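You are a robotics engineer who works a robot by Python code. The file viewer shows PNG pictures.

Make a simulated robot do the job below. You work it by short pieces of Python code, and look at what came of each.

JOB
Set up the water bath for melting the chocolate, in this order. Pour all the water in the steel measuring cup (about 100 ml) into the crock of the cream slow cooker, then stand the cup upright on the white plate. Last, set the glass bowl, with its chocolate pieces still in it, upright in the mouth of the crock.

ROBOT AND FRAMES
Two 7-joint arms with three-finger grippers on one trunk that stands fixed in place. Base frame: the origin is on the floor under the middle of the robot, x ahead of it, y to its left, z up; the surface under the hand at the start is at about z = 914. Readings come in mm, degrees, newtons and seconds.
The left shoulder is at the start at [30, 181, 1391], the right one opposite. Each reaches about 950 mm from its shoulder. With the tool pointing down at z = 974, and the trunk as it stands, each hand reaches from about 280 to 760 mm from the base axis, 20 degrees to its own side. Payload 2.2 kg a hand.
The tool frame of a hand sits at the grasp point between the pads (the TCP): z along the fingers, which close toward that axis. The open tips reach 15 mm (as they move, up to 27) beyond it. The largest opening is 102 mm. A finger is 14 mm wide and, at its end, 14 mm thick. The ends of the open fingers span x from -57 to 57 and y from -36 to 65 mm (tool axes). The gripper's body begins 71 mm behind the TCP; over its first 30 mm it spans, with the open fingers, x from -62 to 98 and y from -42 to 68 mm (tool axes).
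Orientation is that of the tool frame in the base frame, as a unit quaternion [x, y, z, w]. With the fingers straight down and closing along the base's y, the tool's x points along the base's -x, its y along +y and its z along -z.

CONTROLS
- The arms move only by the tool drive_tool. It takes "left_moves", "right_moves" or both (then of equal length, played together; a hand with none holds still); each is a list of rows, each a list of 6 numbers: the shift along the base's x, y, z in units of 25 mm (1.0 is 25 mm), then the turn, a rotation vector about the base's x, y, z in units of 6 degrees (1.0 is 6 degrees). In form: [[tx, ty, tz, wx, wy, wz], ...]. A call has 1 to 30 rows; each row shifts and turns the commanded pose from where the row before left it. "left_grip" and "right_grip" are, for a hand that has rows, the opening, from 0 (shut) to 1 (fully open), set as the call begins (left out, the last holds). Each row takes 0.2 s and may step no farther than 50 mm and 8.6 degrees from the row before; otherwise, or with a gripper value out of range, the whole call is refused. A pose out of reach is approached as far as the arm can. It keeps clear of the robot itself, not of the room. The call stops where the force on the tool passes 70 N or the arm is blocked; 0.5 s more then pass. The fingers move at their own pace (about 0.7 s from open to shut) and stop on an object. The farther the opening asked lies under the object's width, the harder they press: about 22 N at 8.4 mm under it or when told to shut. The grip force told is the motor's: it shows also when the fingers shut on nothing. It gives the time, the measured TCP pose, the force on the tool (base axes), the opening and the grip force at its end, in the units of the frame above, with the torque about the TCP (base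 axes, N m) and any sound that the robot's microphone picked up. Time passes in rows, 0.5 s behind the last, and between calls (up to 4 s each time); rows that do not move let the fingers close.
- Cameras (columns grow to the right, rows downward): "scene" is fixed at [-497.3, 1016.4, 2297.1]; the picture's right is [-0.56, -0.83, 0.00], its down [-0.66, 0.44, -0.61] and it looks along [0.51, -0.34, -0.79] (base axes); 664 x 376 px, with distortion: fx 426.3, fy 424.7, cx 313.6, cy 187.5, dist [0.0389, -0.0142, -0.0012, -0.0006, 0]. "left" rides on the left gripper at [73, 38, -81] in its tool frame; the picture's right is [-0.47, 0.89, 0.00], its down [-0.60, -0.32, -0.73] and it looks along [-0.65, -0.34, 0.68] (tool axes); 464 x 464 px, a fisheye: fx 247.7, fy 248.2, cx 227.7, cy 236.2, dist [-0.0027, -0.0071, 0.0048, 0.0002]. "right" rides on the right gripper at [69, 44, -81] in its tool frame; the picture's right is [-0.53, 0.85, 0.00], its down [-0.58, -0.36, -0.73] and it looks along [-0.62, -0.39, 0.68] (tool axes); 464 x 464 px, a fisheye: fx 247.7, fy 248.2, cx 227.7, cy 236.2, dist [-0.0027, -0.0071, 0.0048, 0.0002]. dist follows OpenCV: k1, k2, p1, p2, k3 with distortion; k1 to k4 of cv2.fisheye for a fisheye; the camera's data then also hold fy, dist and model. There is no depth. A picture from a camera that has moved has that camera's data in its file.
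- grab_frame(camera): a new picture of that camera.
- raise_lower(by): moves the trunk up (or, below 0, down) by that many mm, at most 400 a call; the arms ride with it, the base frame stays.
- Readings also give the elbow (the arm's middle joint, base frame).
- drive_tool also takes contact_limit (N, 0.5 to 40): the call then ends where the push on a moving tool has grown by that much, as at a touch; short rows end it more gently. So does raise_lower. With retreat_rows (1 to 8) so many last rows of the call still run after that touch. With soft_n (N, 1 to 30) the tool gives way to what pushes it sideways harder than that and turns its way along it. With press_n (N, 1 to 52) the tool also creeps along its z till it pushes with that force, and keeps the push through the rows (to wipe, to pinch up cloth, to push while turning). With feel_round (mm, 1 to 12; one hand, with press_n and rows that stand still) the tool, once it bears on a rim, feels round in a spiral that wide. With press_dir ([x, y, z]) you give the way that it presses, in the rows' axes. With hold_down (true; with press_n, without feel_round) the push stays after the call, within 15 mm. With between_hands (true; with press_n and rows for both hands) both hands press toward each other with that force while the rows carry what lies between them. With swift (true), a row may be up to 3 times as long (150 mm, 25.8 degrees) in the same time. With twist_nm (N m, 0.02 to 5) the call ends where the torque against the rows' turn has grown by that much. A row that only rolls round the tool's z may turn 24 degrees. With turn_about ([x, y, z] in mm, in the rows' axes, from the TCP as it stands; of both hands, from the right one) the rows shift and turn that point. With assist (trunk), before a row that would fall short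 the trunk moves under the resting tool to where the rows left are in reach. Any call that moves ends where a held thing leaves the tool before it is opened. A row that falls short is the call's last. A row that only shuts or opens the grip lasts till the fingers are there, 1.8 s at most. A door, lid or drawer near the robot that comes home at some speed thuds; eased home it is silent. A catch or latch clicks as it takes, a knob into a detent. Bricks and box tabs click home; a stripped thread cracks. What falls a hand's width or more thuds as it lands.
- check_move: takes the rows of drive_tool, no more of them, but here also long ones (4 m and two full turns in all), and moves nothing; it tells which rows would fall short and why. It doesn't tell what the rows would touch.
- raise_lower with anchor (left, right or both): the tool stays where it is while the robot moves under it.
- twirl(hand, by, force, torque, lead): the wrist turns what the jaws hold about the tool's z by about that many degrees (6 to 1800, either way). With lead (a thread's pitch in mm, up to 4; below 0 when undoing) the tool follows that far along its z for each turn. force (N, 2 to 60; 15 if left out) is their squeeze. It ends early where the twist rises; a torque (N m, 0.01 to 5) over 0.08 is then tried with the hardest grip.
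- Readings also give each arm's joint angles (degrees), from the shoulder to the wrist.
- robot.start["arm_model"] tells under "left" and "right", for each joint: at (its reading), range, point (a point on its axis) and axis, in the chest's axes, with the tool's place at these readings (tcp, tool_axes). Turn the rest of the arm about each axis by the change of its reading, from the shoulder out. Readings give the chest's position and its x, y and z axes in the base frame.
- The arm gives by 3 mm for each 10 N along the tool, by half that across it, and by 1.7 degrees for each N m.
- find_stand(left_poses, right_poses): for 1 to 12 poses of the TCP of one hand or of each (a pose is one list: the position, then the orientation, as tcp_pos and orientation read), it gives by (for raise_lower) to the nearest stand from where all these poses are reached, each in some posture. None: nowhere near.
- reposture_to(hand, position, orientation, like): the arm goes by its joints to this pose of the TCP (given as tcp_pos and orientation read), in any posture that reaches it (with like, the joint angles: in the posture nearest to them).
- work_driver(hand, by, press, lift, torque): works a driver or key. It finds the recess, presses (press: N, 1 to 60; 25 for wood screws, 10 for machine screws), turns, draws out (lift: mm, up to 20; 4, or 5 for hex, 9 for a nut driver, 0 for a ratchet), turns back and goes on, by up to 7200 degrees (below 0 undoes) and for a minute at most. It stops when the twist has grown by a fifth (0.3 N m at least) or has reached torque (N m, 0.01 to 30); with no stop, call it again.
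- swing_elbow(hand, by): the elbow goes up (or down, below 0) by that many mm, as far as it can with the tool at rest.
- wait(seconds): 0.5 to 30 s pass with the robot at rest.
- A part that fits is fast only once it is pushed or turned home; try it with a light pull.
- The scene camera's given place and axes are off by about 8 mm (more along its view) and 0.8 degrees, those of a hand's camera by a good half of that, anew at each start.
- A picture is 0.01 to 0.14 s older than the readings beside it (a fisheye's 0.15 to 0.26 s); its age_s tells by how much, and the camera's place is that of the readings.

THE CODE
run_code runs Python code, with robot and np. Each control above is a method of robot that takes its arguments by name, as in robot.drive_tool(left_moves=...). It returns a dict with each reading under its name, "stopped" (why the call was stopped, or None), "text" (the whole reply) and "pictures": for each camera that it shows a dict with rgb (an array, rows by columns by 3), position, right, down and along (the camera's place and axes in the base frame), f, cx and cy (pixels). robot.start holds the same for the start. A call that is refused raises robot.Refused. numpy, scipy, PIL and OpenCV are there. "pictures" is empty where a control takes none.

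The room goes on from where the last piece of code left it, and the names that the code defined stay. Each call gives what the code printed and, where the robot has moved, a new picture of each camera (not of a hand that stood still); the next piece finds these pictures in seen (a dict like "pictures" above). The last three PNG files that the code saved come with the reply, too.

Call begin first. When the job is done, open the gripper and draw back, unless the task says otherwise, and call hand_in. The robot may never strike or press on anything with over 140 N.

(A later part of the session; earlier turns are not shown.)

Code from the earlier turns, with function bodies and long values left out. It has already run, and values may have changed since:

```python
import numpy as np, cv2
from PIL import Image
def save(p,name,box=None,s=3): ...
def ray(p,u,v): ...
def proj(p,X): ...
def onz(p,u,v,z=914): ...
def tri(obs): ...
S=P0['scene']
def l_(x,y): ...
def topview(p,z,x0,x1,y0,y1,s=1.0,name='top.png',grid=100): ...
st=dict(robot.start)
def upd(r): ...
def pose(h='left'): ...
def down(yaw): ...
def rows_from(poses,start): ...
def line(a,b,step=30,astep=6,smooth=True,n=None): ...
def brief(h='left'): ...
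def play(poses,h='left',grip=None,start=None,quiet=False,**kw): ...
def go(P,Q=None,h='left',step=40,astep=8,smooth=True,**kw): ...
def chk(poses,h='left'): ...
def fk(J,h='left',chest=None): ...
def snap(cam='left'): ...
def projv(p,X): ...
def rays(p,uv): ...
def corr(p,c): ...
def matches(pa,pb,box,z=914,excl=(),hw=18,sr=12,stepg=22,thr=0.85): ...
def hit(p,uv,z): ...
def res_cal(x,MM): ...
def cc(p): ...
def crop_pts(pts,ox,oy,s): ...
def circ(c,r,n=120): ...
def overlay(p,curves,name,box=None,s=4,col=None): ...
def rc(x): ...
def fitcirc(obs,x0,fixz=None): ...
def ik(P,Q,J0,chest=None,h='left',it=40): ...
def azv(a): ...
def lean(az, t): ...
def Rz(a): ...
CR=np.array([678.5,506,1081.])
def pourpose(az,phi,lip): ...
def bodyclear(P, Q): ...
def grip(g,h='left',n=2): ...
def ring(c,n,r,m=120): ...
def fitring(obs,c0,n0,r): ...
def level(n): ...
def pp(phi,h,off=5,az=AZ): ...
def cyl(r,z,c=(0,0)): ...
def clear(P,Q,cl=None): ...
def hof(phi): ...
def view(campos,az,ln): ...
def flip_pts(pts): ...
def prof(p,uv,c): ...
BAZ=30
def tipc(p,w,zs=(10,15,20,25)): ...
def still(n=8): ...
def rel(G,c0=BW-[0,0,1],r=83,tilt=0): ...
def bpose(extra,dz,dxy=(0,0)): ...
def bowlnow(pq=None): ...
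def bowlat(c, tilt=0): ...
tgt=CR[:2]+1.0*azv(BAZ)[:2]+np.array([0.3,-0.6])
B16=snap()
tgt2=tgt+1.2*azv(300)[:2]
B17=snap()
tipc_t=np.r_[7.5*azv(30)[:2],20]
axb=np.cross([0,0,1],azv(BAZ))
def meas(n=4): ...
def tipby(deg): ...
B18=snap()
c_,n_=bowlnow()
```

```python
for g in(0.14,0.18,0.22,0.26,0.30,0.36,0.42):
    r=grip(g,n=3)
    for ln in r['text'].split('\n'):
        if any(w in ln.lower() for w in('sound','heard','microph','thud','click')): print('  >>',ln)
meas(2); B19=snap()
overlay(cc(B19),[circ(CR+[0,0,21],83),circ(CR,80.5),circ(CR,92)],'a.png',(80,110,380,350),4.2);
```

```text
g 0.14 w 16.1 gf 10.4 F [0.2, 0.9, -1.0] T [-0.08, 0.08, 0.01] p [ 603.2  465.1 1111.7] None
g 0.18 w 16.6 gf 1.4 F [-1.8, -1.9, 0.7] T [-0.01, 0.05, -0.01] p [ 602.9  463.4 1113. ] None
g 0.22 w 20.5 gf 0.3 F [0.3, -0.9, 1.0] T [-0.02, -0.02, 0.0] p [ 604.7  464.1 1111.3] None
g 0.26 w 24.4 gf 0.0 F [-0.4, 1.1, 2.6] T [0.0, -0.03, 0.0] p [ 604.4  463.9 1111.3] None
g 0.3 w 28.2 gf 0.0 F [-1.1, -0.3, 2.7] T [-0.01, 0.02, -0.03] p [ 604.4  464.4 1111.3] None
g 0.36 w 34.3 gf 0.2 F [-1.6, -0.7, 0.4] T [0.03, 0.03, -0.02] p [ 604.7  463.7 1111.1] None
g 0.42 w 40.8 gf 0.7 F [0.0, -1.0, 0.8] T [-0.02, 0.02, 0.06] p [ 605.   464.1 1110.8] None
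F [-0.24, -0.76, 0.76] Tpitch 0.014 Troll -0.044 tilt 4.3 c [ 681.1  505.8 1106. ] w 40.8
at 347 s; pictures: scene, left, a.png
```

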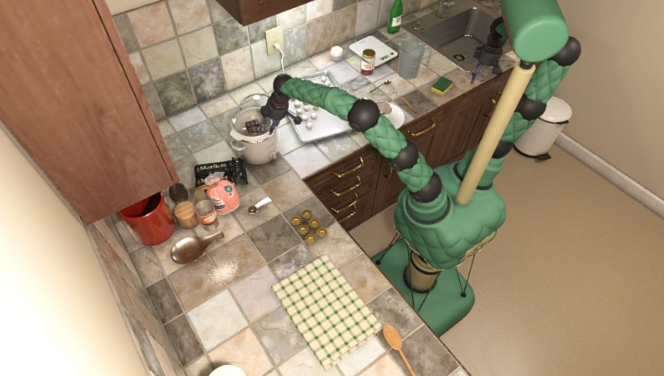

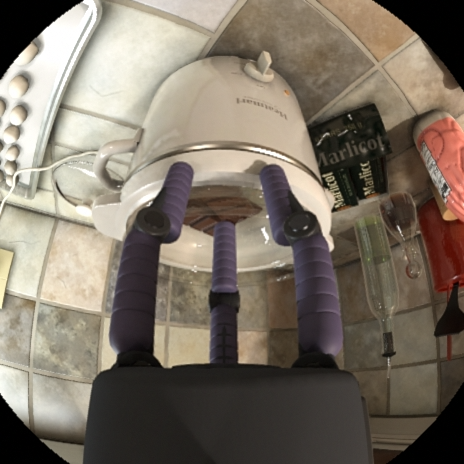

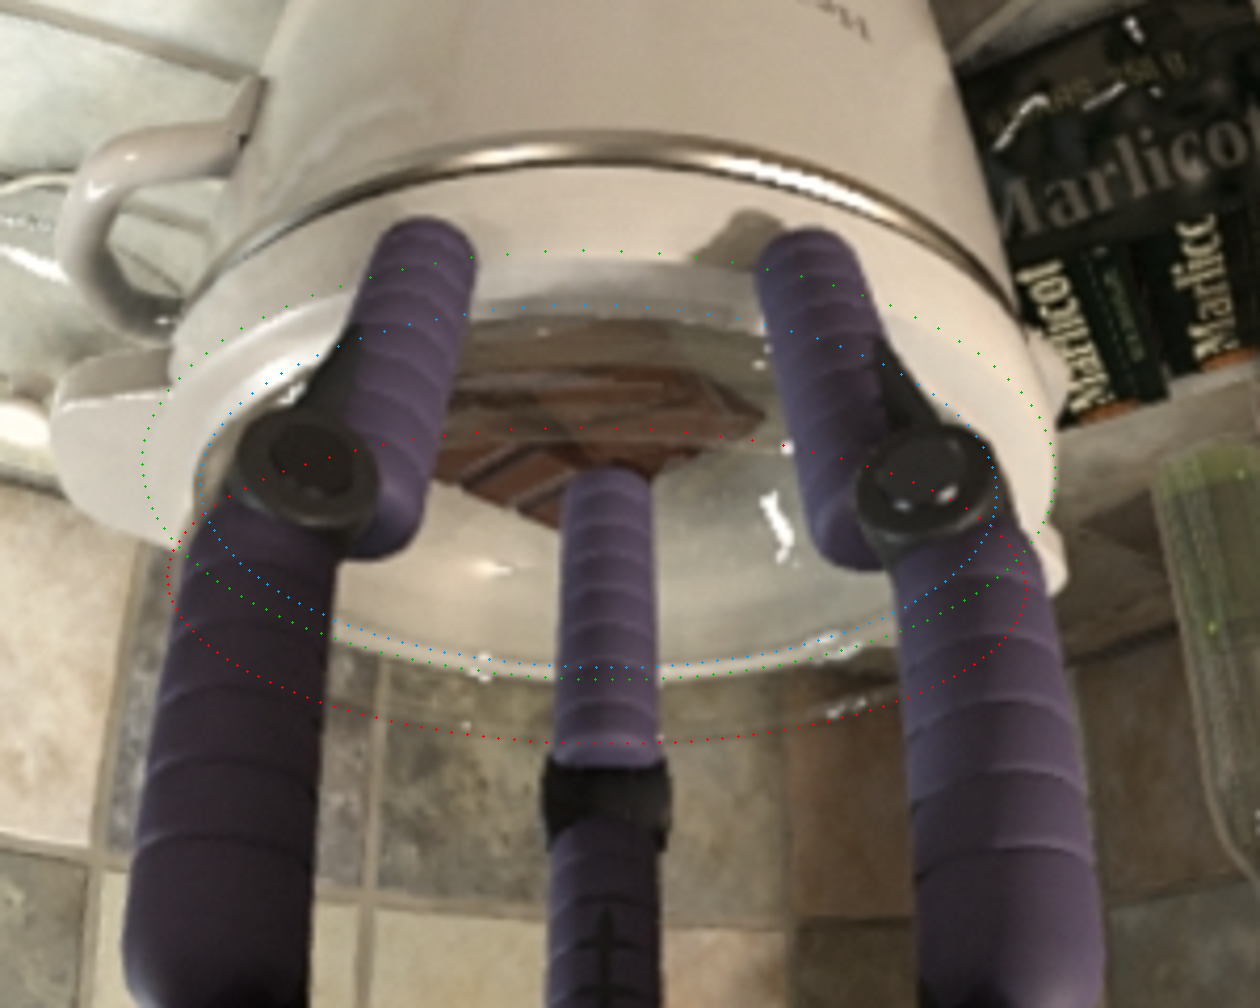

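```python
p_,q_=pose()
go(p_-q_.apply([0,0,75]),q_,step=8,contact_limit=4)
go([600,470,1210],down(55),grip=1.0,step=20); robot.wait(seconds=1); E1=snap()
VS=view([455,440,1125],16,38); print(VS[0],chk([(VS[0]+[0,0,60],VS[1]),VS]))
for f in(90,210,330):
    X=VS[0]+VS[1].apply(np.r_[58*azv(f)[:2],10]); print(X,np.linalg.norm(X[:2]-CR[:2]).round())
overlay(cc(E1),[circ(CR+[0,0,21],83)],'a.png',(80,60,380,330),4);
```

```text
t 351.1 stop None p [ 584.9  452.8 1182.8] z [ 26.4  15.5 -95.2] F [0.1, -0.2, 0.1] T [-0.03, -0.02, 0.01] w 40.8 gf 0.0 J [13.8, 18.3, 1.7, 73.6, -25.7, 64.9, 49.8] elb [184.9, 334.3, 1416.4]
t 352.7 stop None p [ 599.9  469.9 1212.1] z [   0.7   -0.1 -100. ] F [-0.3, -0.3, -0.7] T [0.02, 0.03, 0.0] w 99.2 gf 0.0 J [15.5, 45.1, -9.9, 35.5, -19.6, 102.4, 34.0] elb [291.5, 341.6, 1329.6]
[ 565.2  472.  1111.8] every row is in reach
[ 536.4  517.2 1087.3] 142.0
[ 615.6  484.2 1139.6] 67.0
[ 561.2  419.8 1084.9] 146.0
at 354 s; pictures: scene, left, a.png
```

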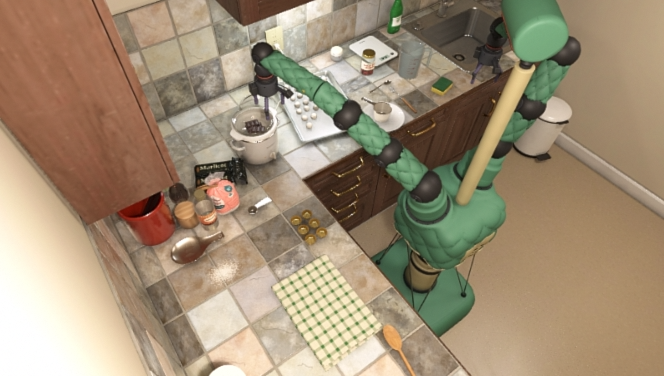

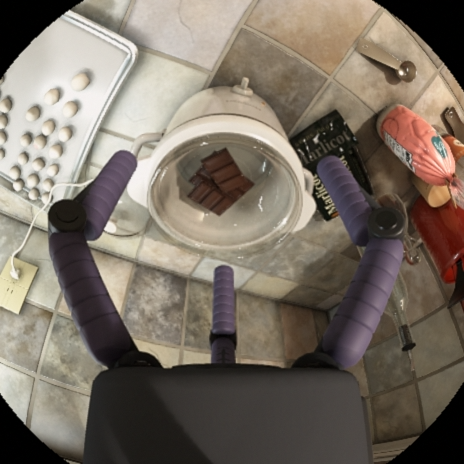

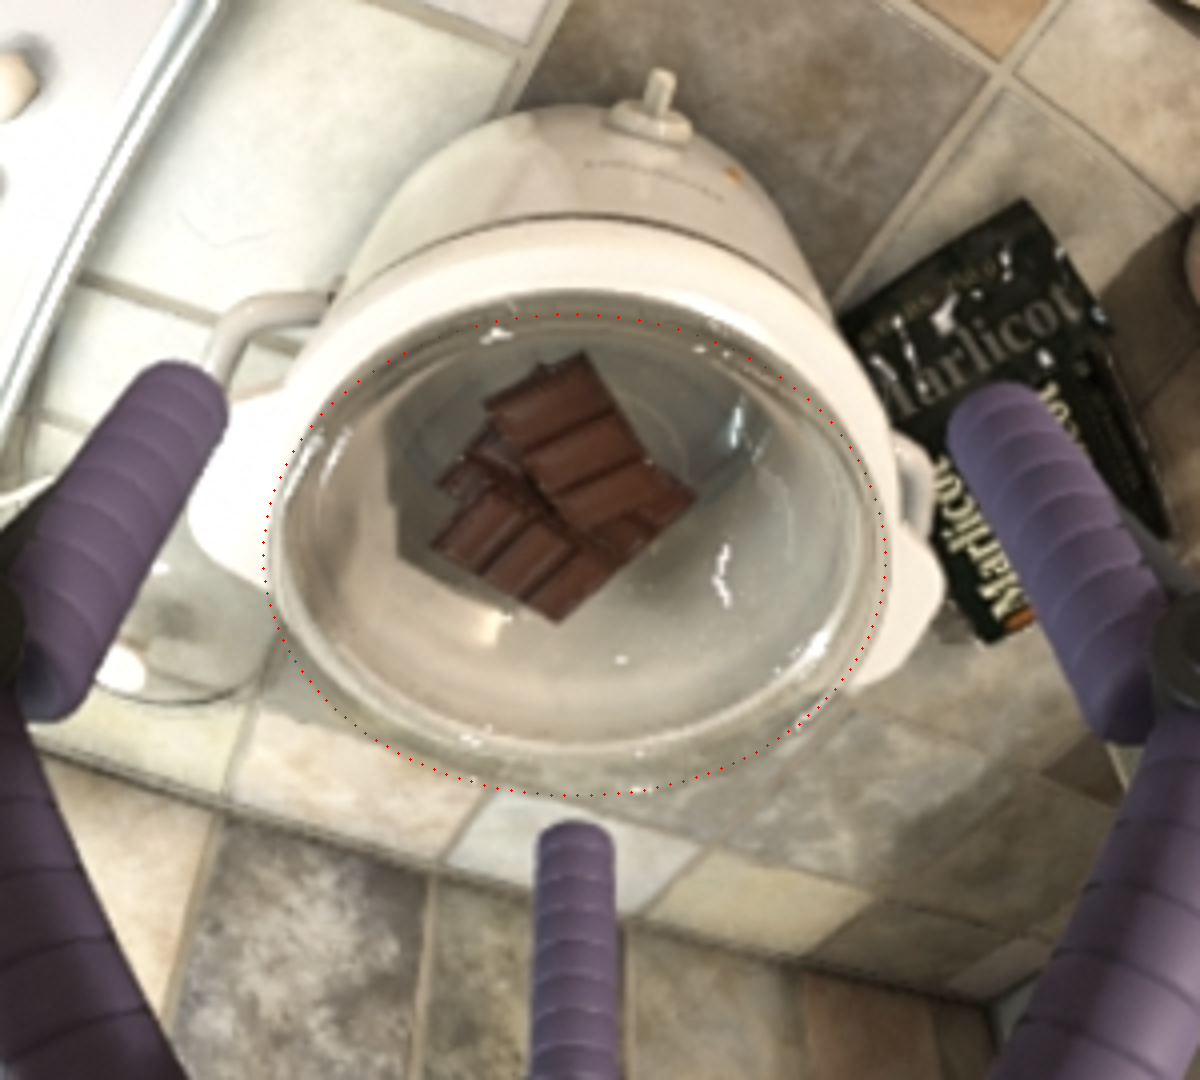

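```python
VS=view([400,420,1125],17,25)
go(VS[0]+[0,0,70],VS[1],step=25,astep=5); go(*VS,step=12,contact_limit=3); robot.wait(seconds=0.5); E2=snap()
im=overlay(cc(E2),[circ(CR+[0,0,21],83,40)],None,(130,200,330,330),6); Image.fromarray(im[::-1,::-1]).save('a.png')
go([380,400,1200],down(20),step=25,astep=5)
go([200,520,1200],down(10),step=30); robot.wait(seconds=2)
SE=snap('scene')
Image.fromarray(np.vstack([overlay(S,[],None,(110,20,480,340),2.6),overlay(SE,[],None,(110,20,480,340),2.6)])).save('b.png')
```

```text
t 356.2 stop None p [ 504.3  452.5 1154.3] z [ 39.8  12.5 -90.9] F [-0.1, 0.8, 0.3] T [0.02, 0.0, 0.02] w 99.2 gf 0.1 J [20.2, -0.2, 7.4, 96.6, -21.7, 45.4, 31.2] elb [91.4, 326.6, 1444.2]
t 359.5 stop None p [ 502.5  452.6 1088. ] z [ 40.5  12.  -90.7] F [-0.8, -0.8, -1.0] T [0.02, -0.01, 0.0] w 99.2 gf 0.2 J [23.5, 0.5, 11.9, 100.8, -23.1, 35.3, 32.1] elb [103.2, 334.4, 1437.0]
t 362.8 stop None p [ 380.2  400.5 1199.7] z [   0.6    0.1 -100. ] F [0.1, -0.6, -0.6] T [-0.02, -0.01, 0.01] w 99.2 gf 0.1 J [15.4, -5.7, 3.3, 98.3, -19.6, 78.8, 7.8] elb [43.9, 314.3, 1460.9]
t 365.9 stop None p [ 201.9  519.6 1200.1] z [  -0.8   -0.1 -100. ] F [-0.2, 0.0, 0.4] T [-0.02, 0.01, -0.04] w 99.2 gf 0.1 J [50.6, -17.9, 1.1, 104.9, -13.2, 76.7, -39.2] elb [-17.3, 250.9, 1472.6]
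at 368 s; pictures: scene, left, a.png, b.png
```

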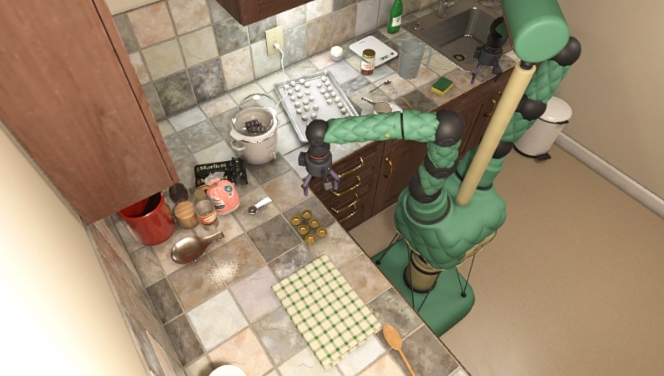

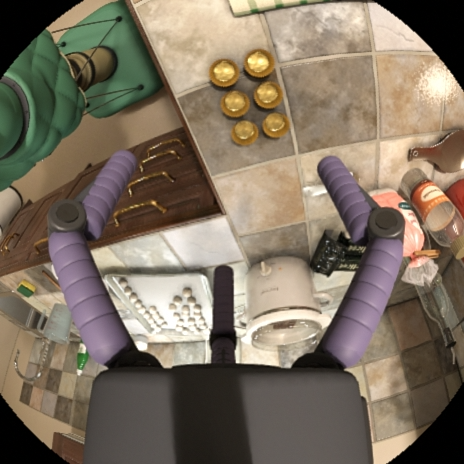

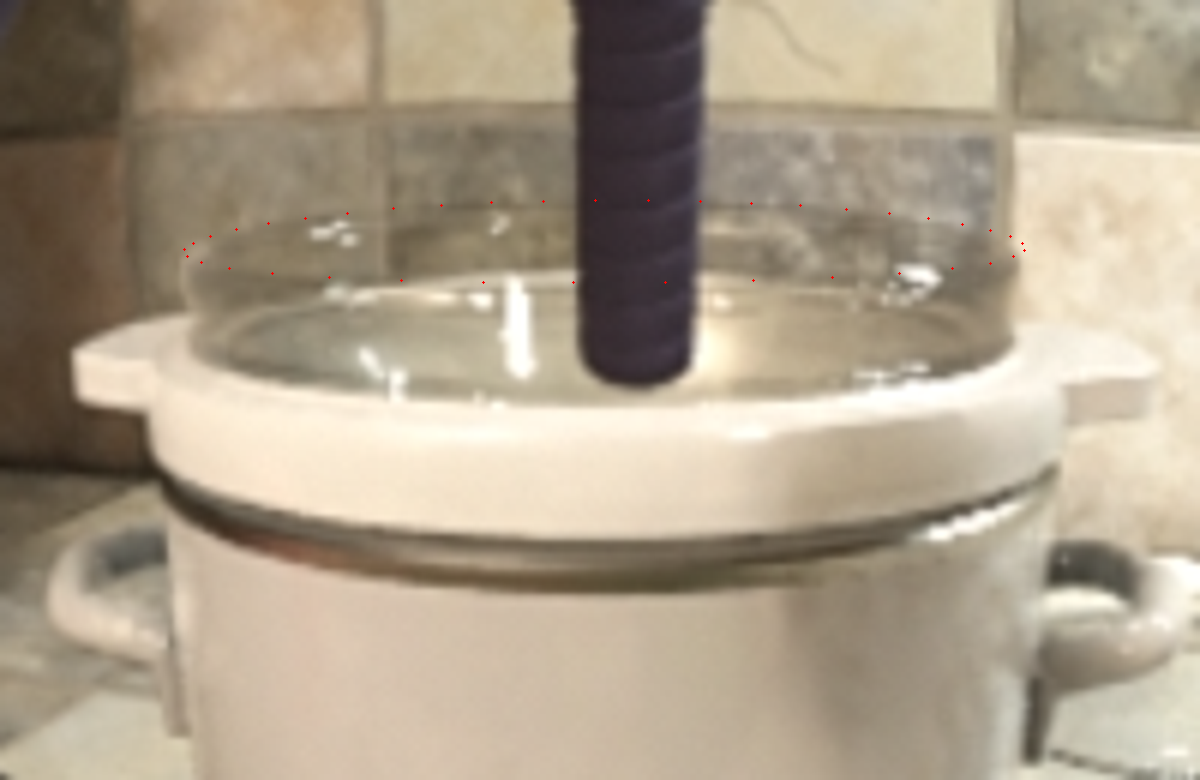

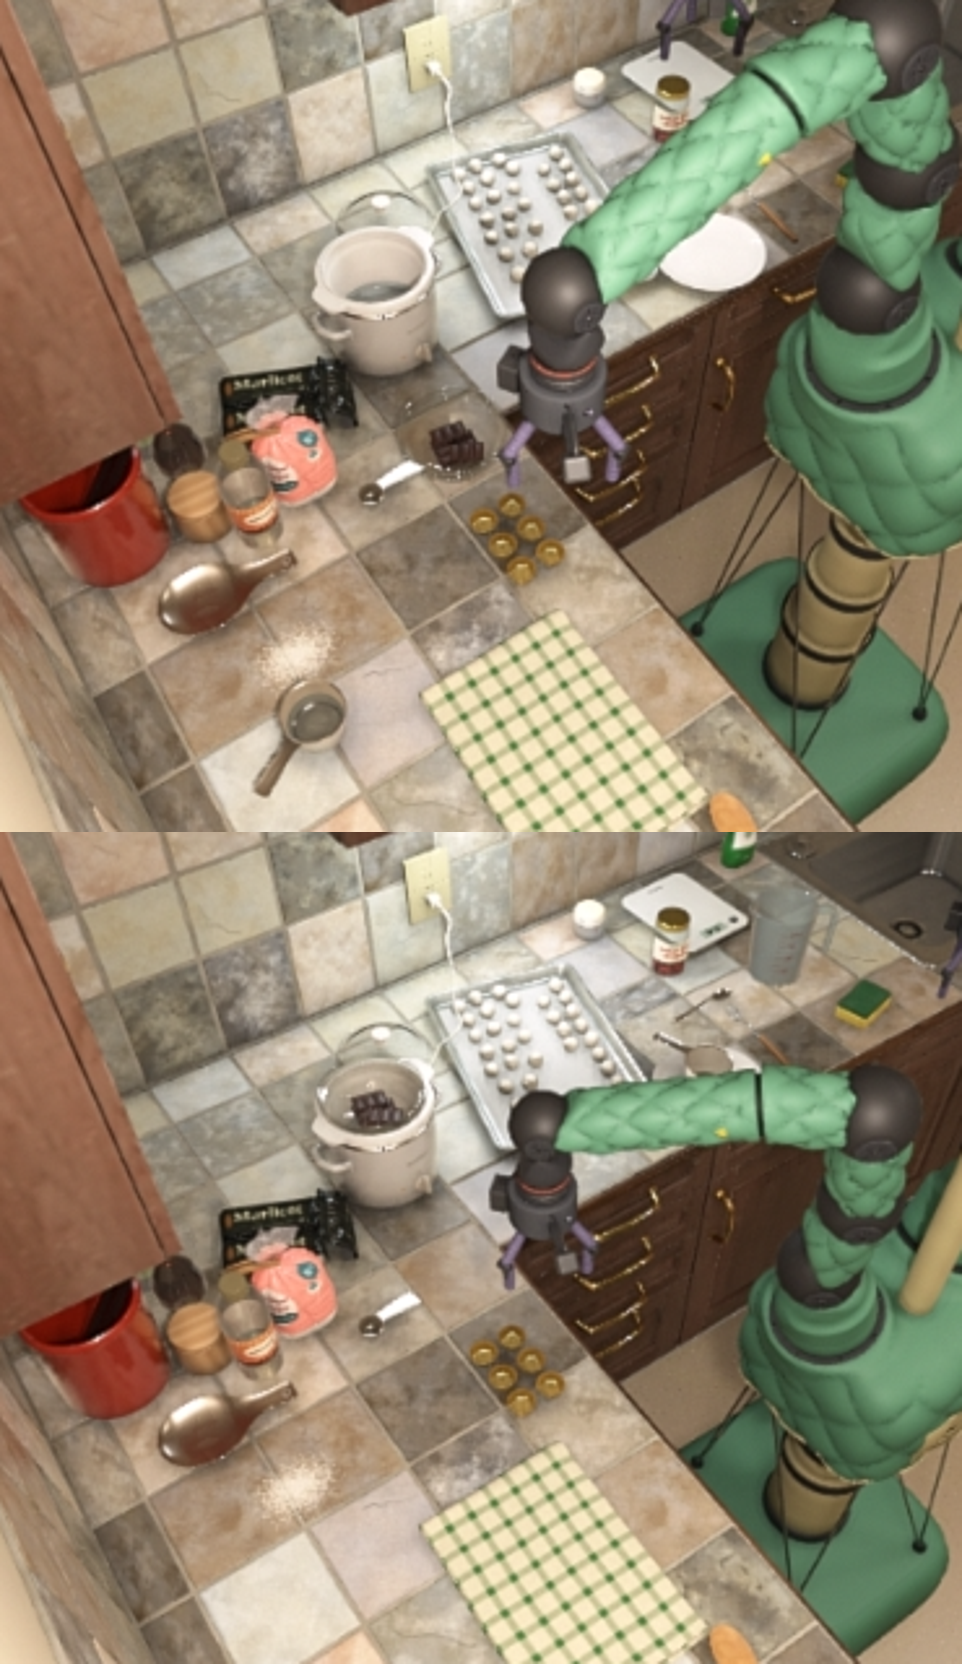

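Request:
hand_in()

```text
Handed in.
```

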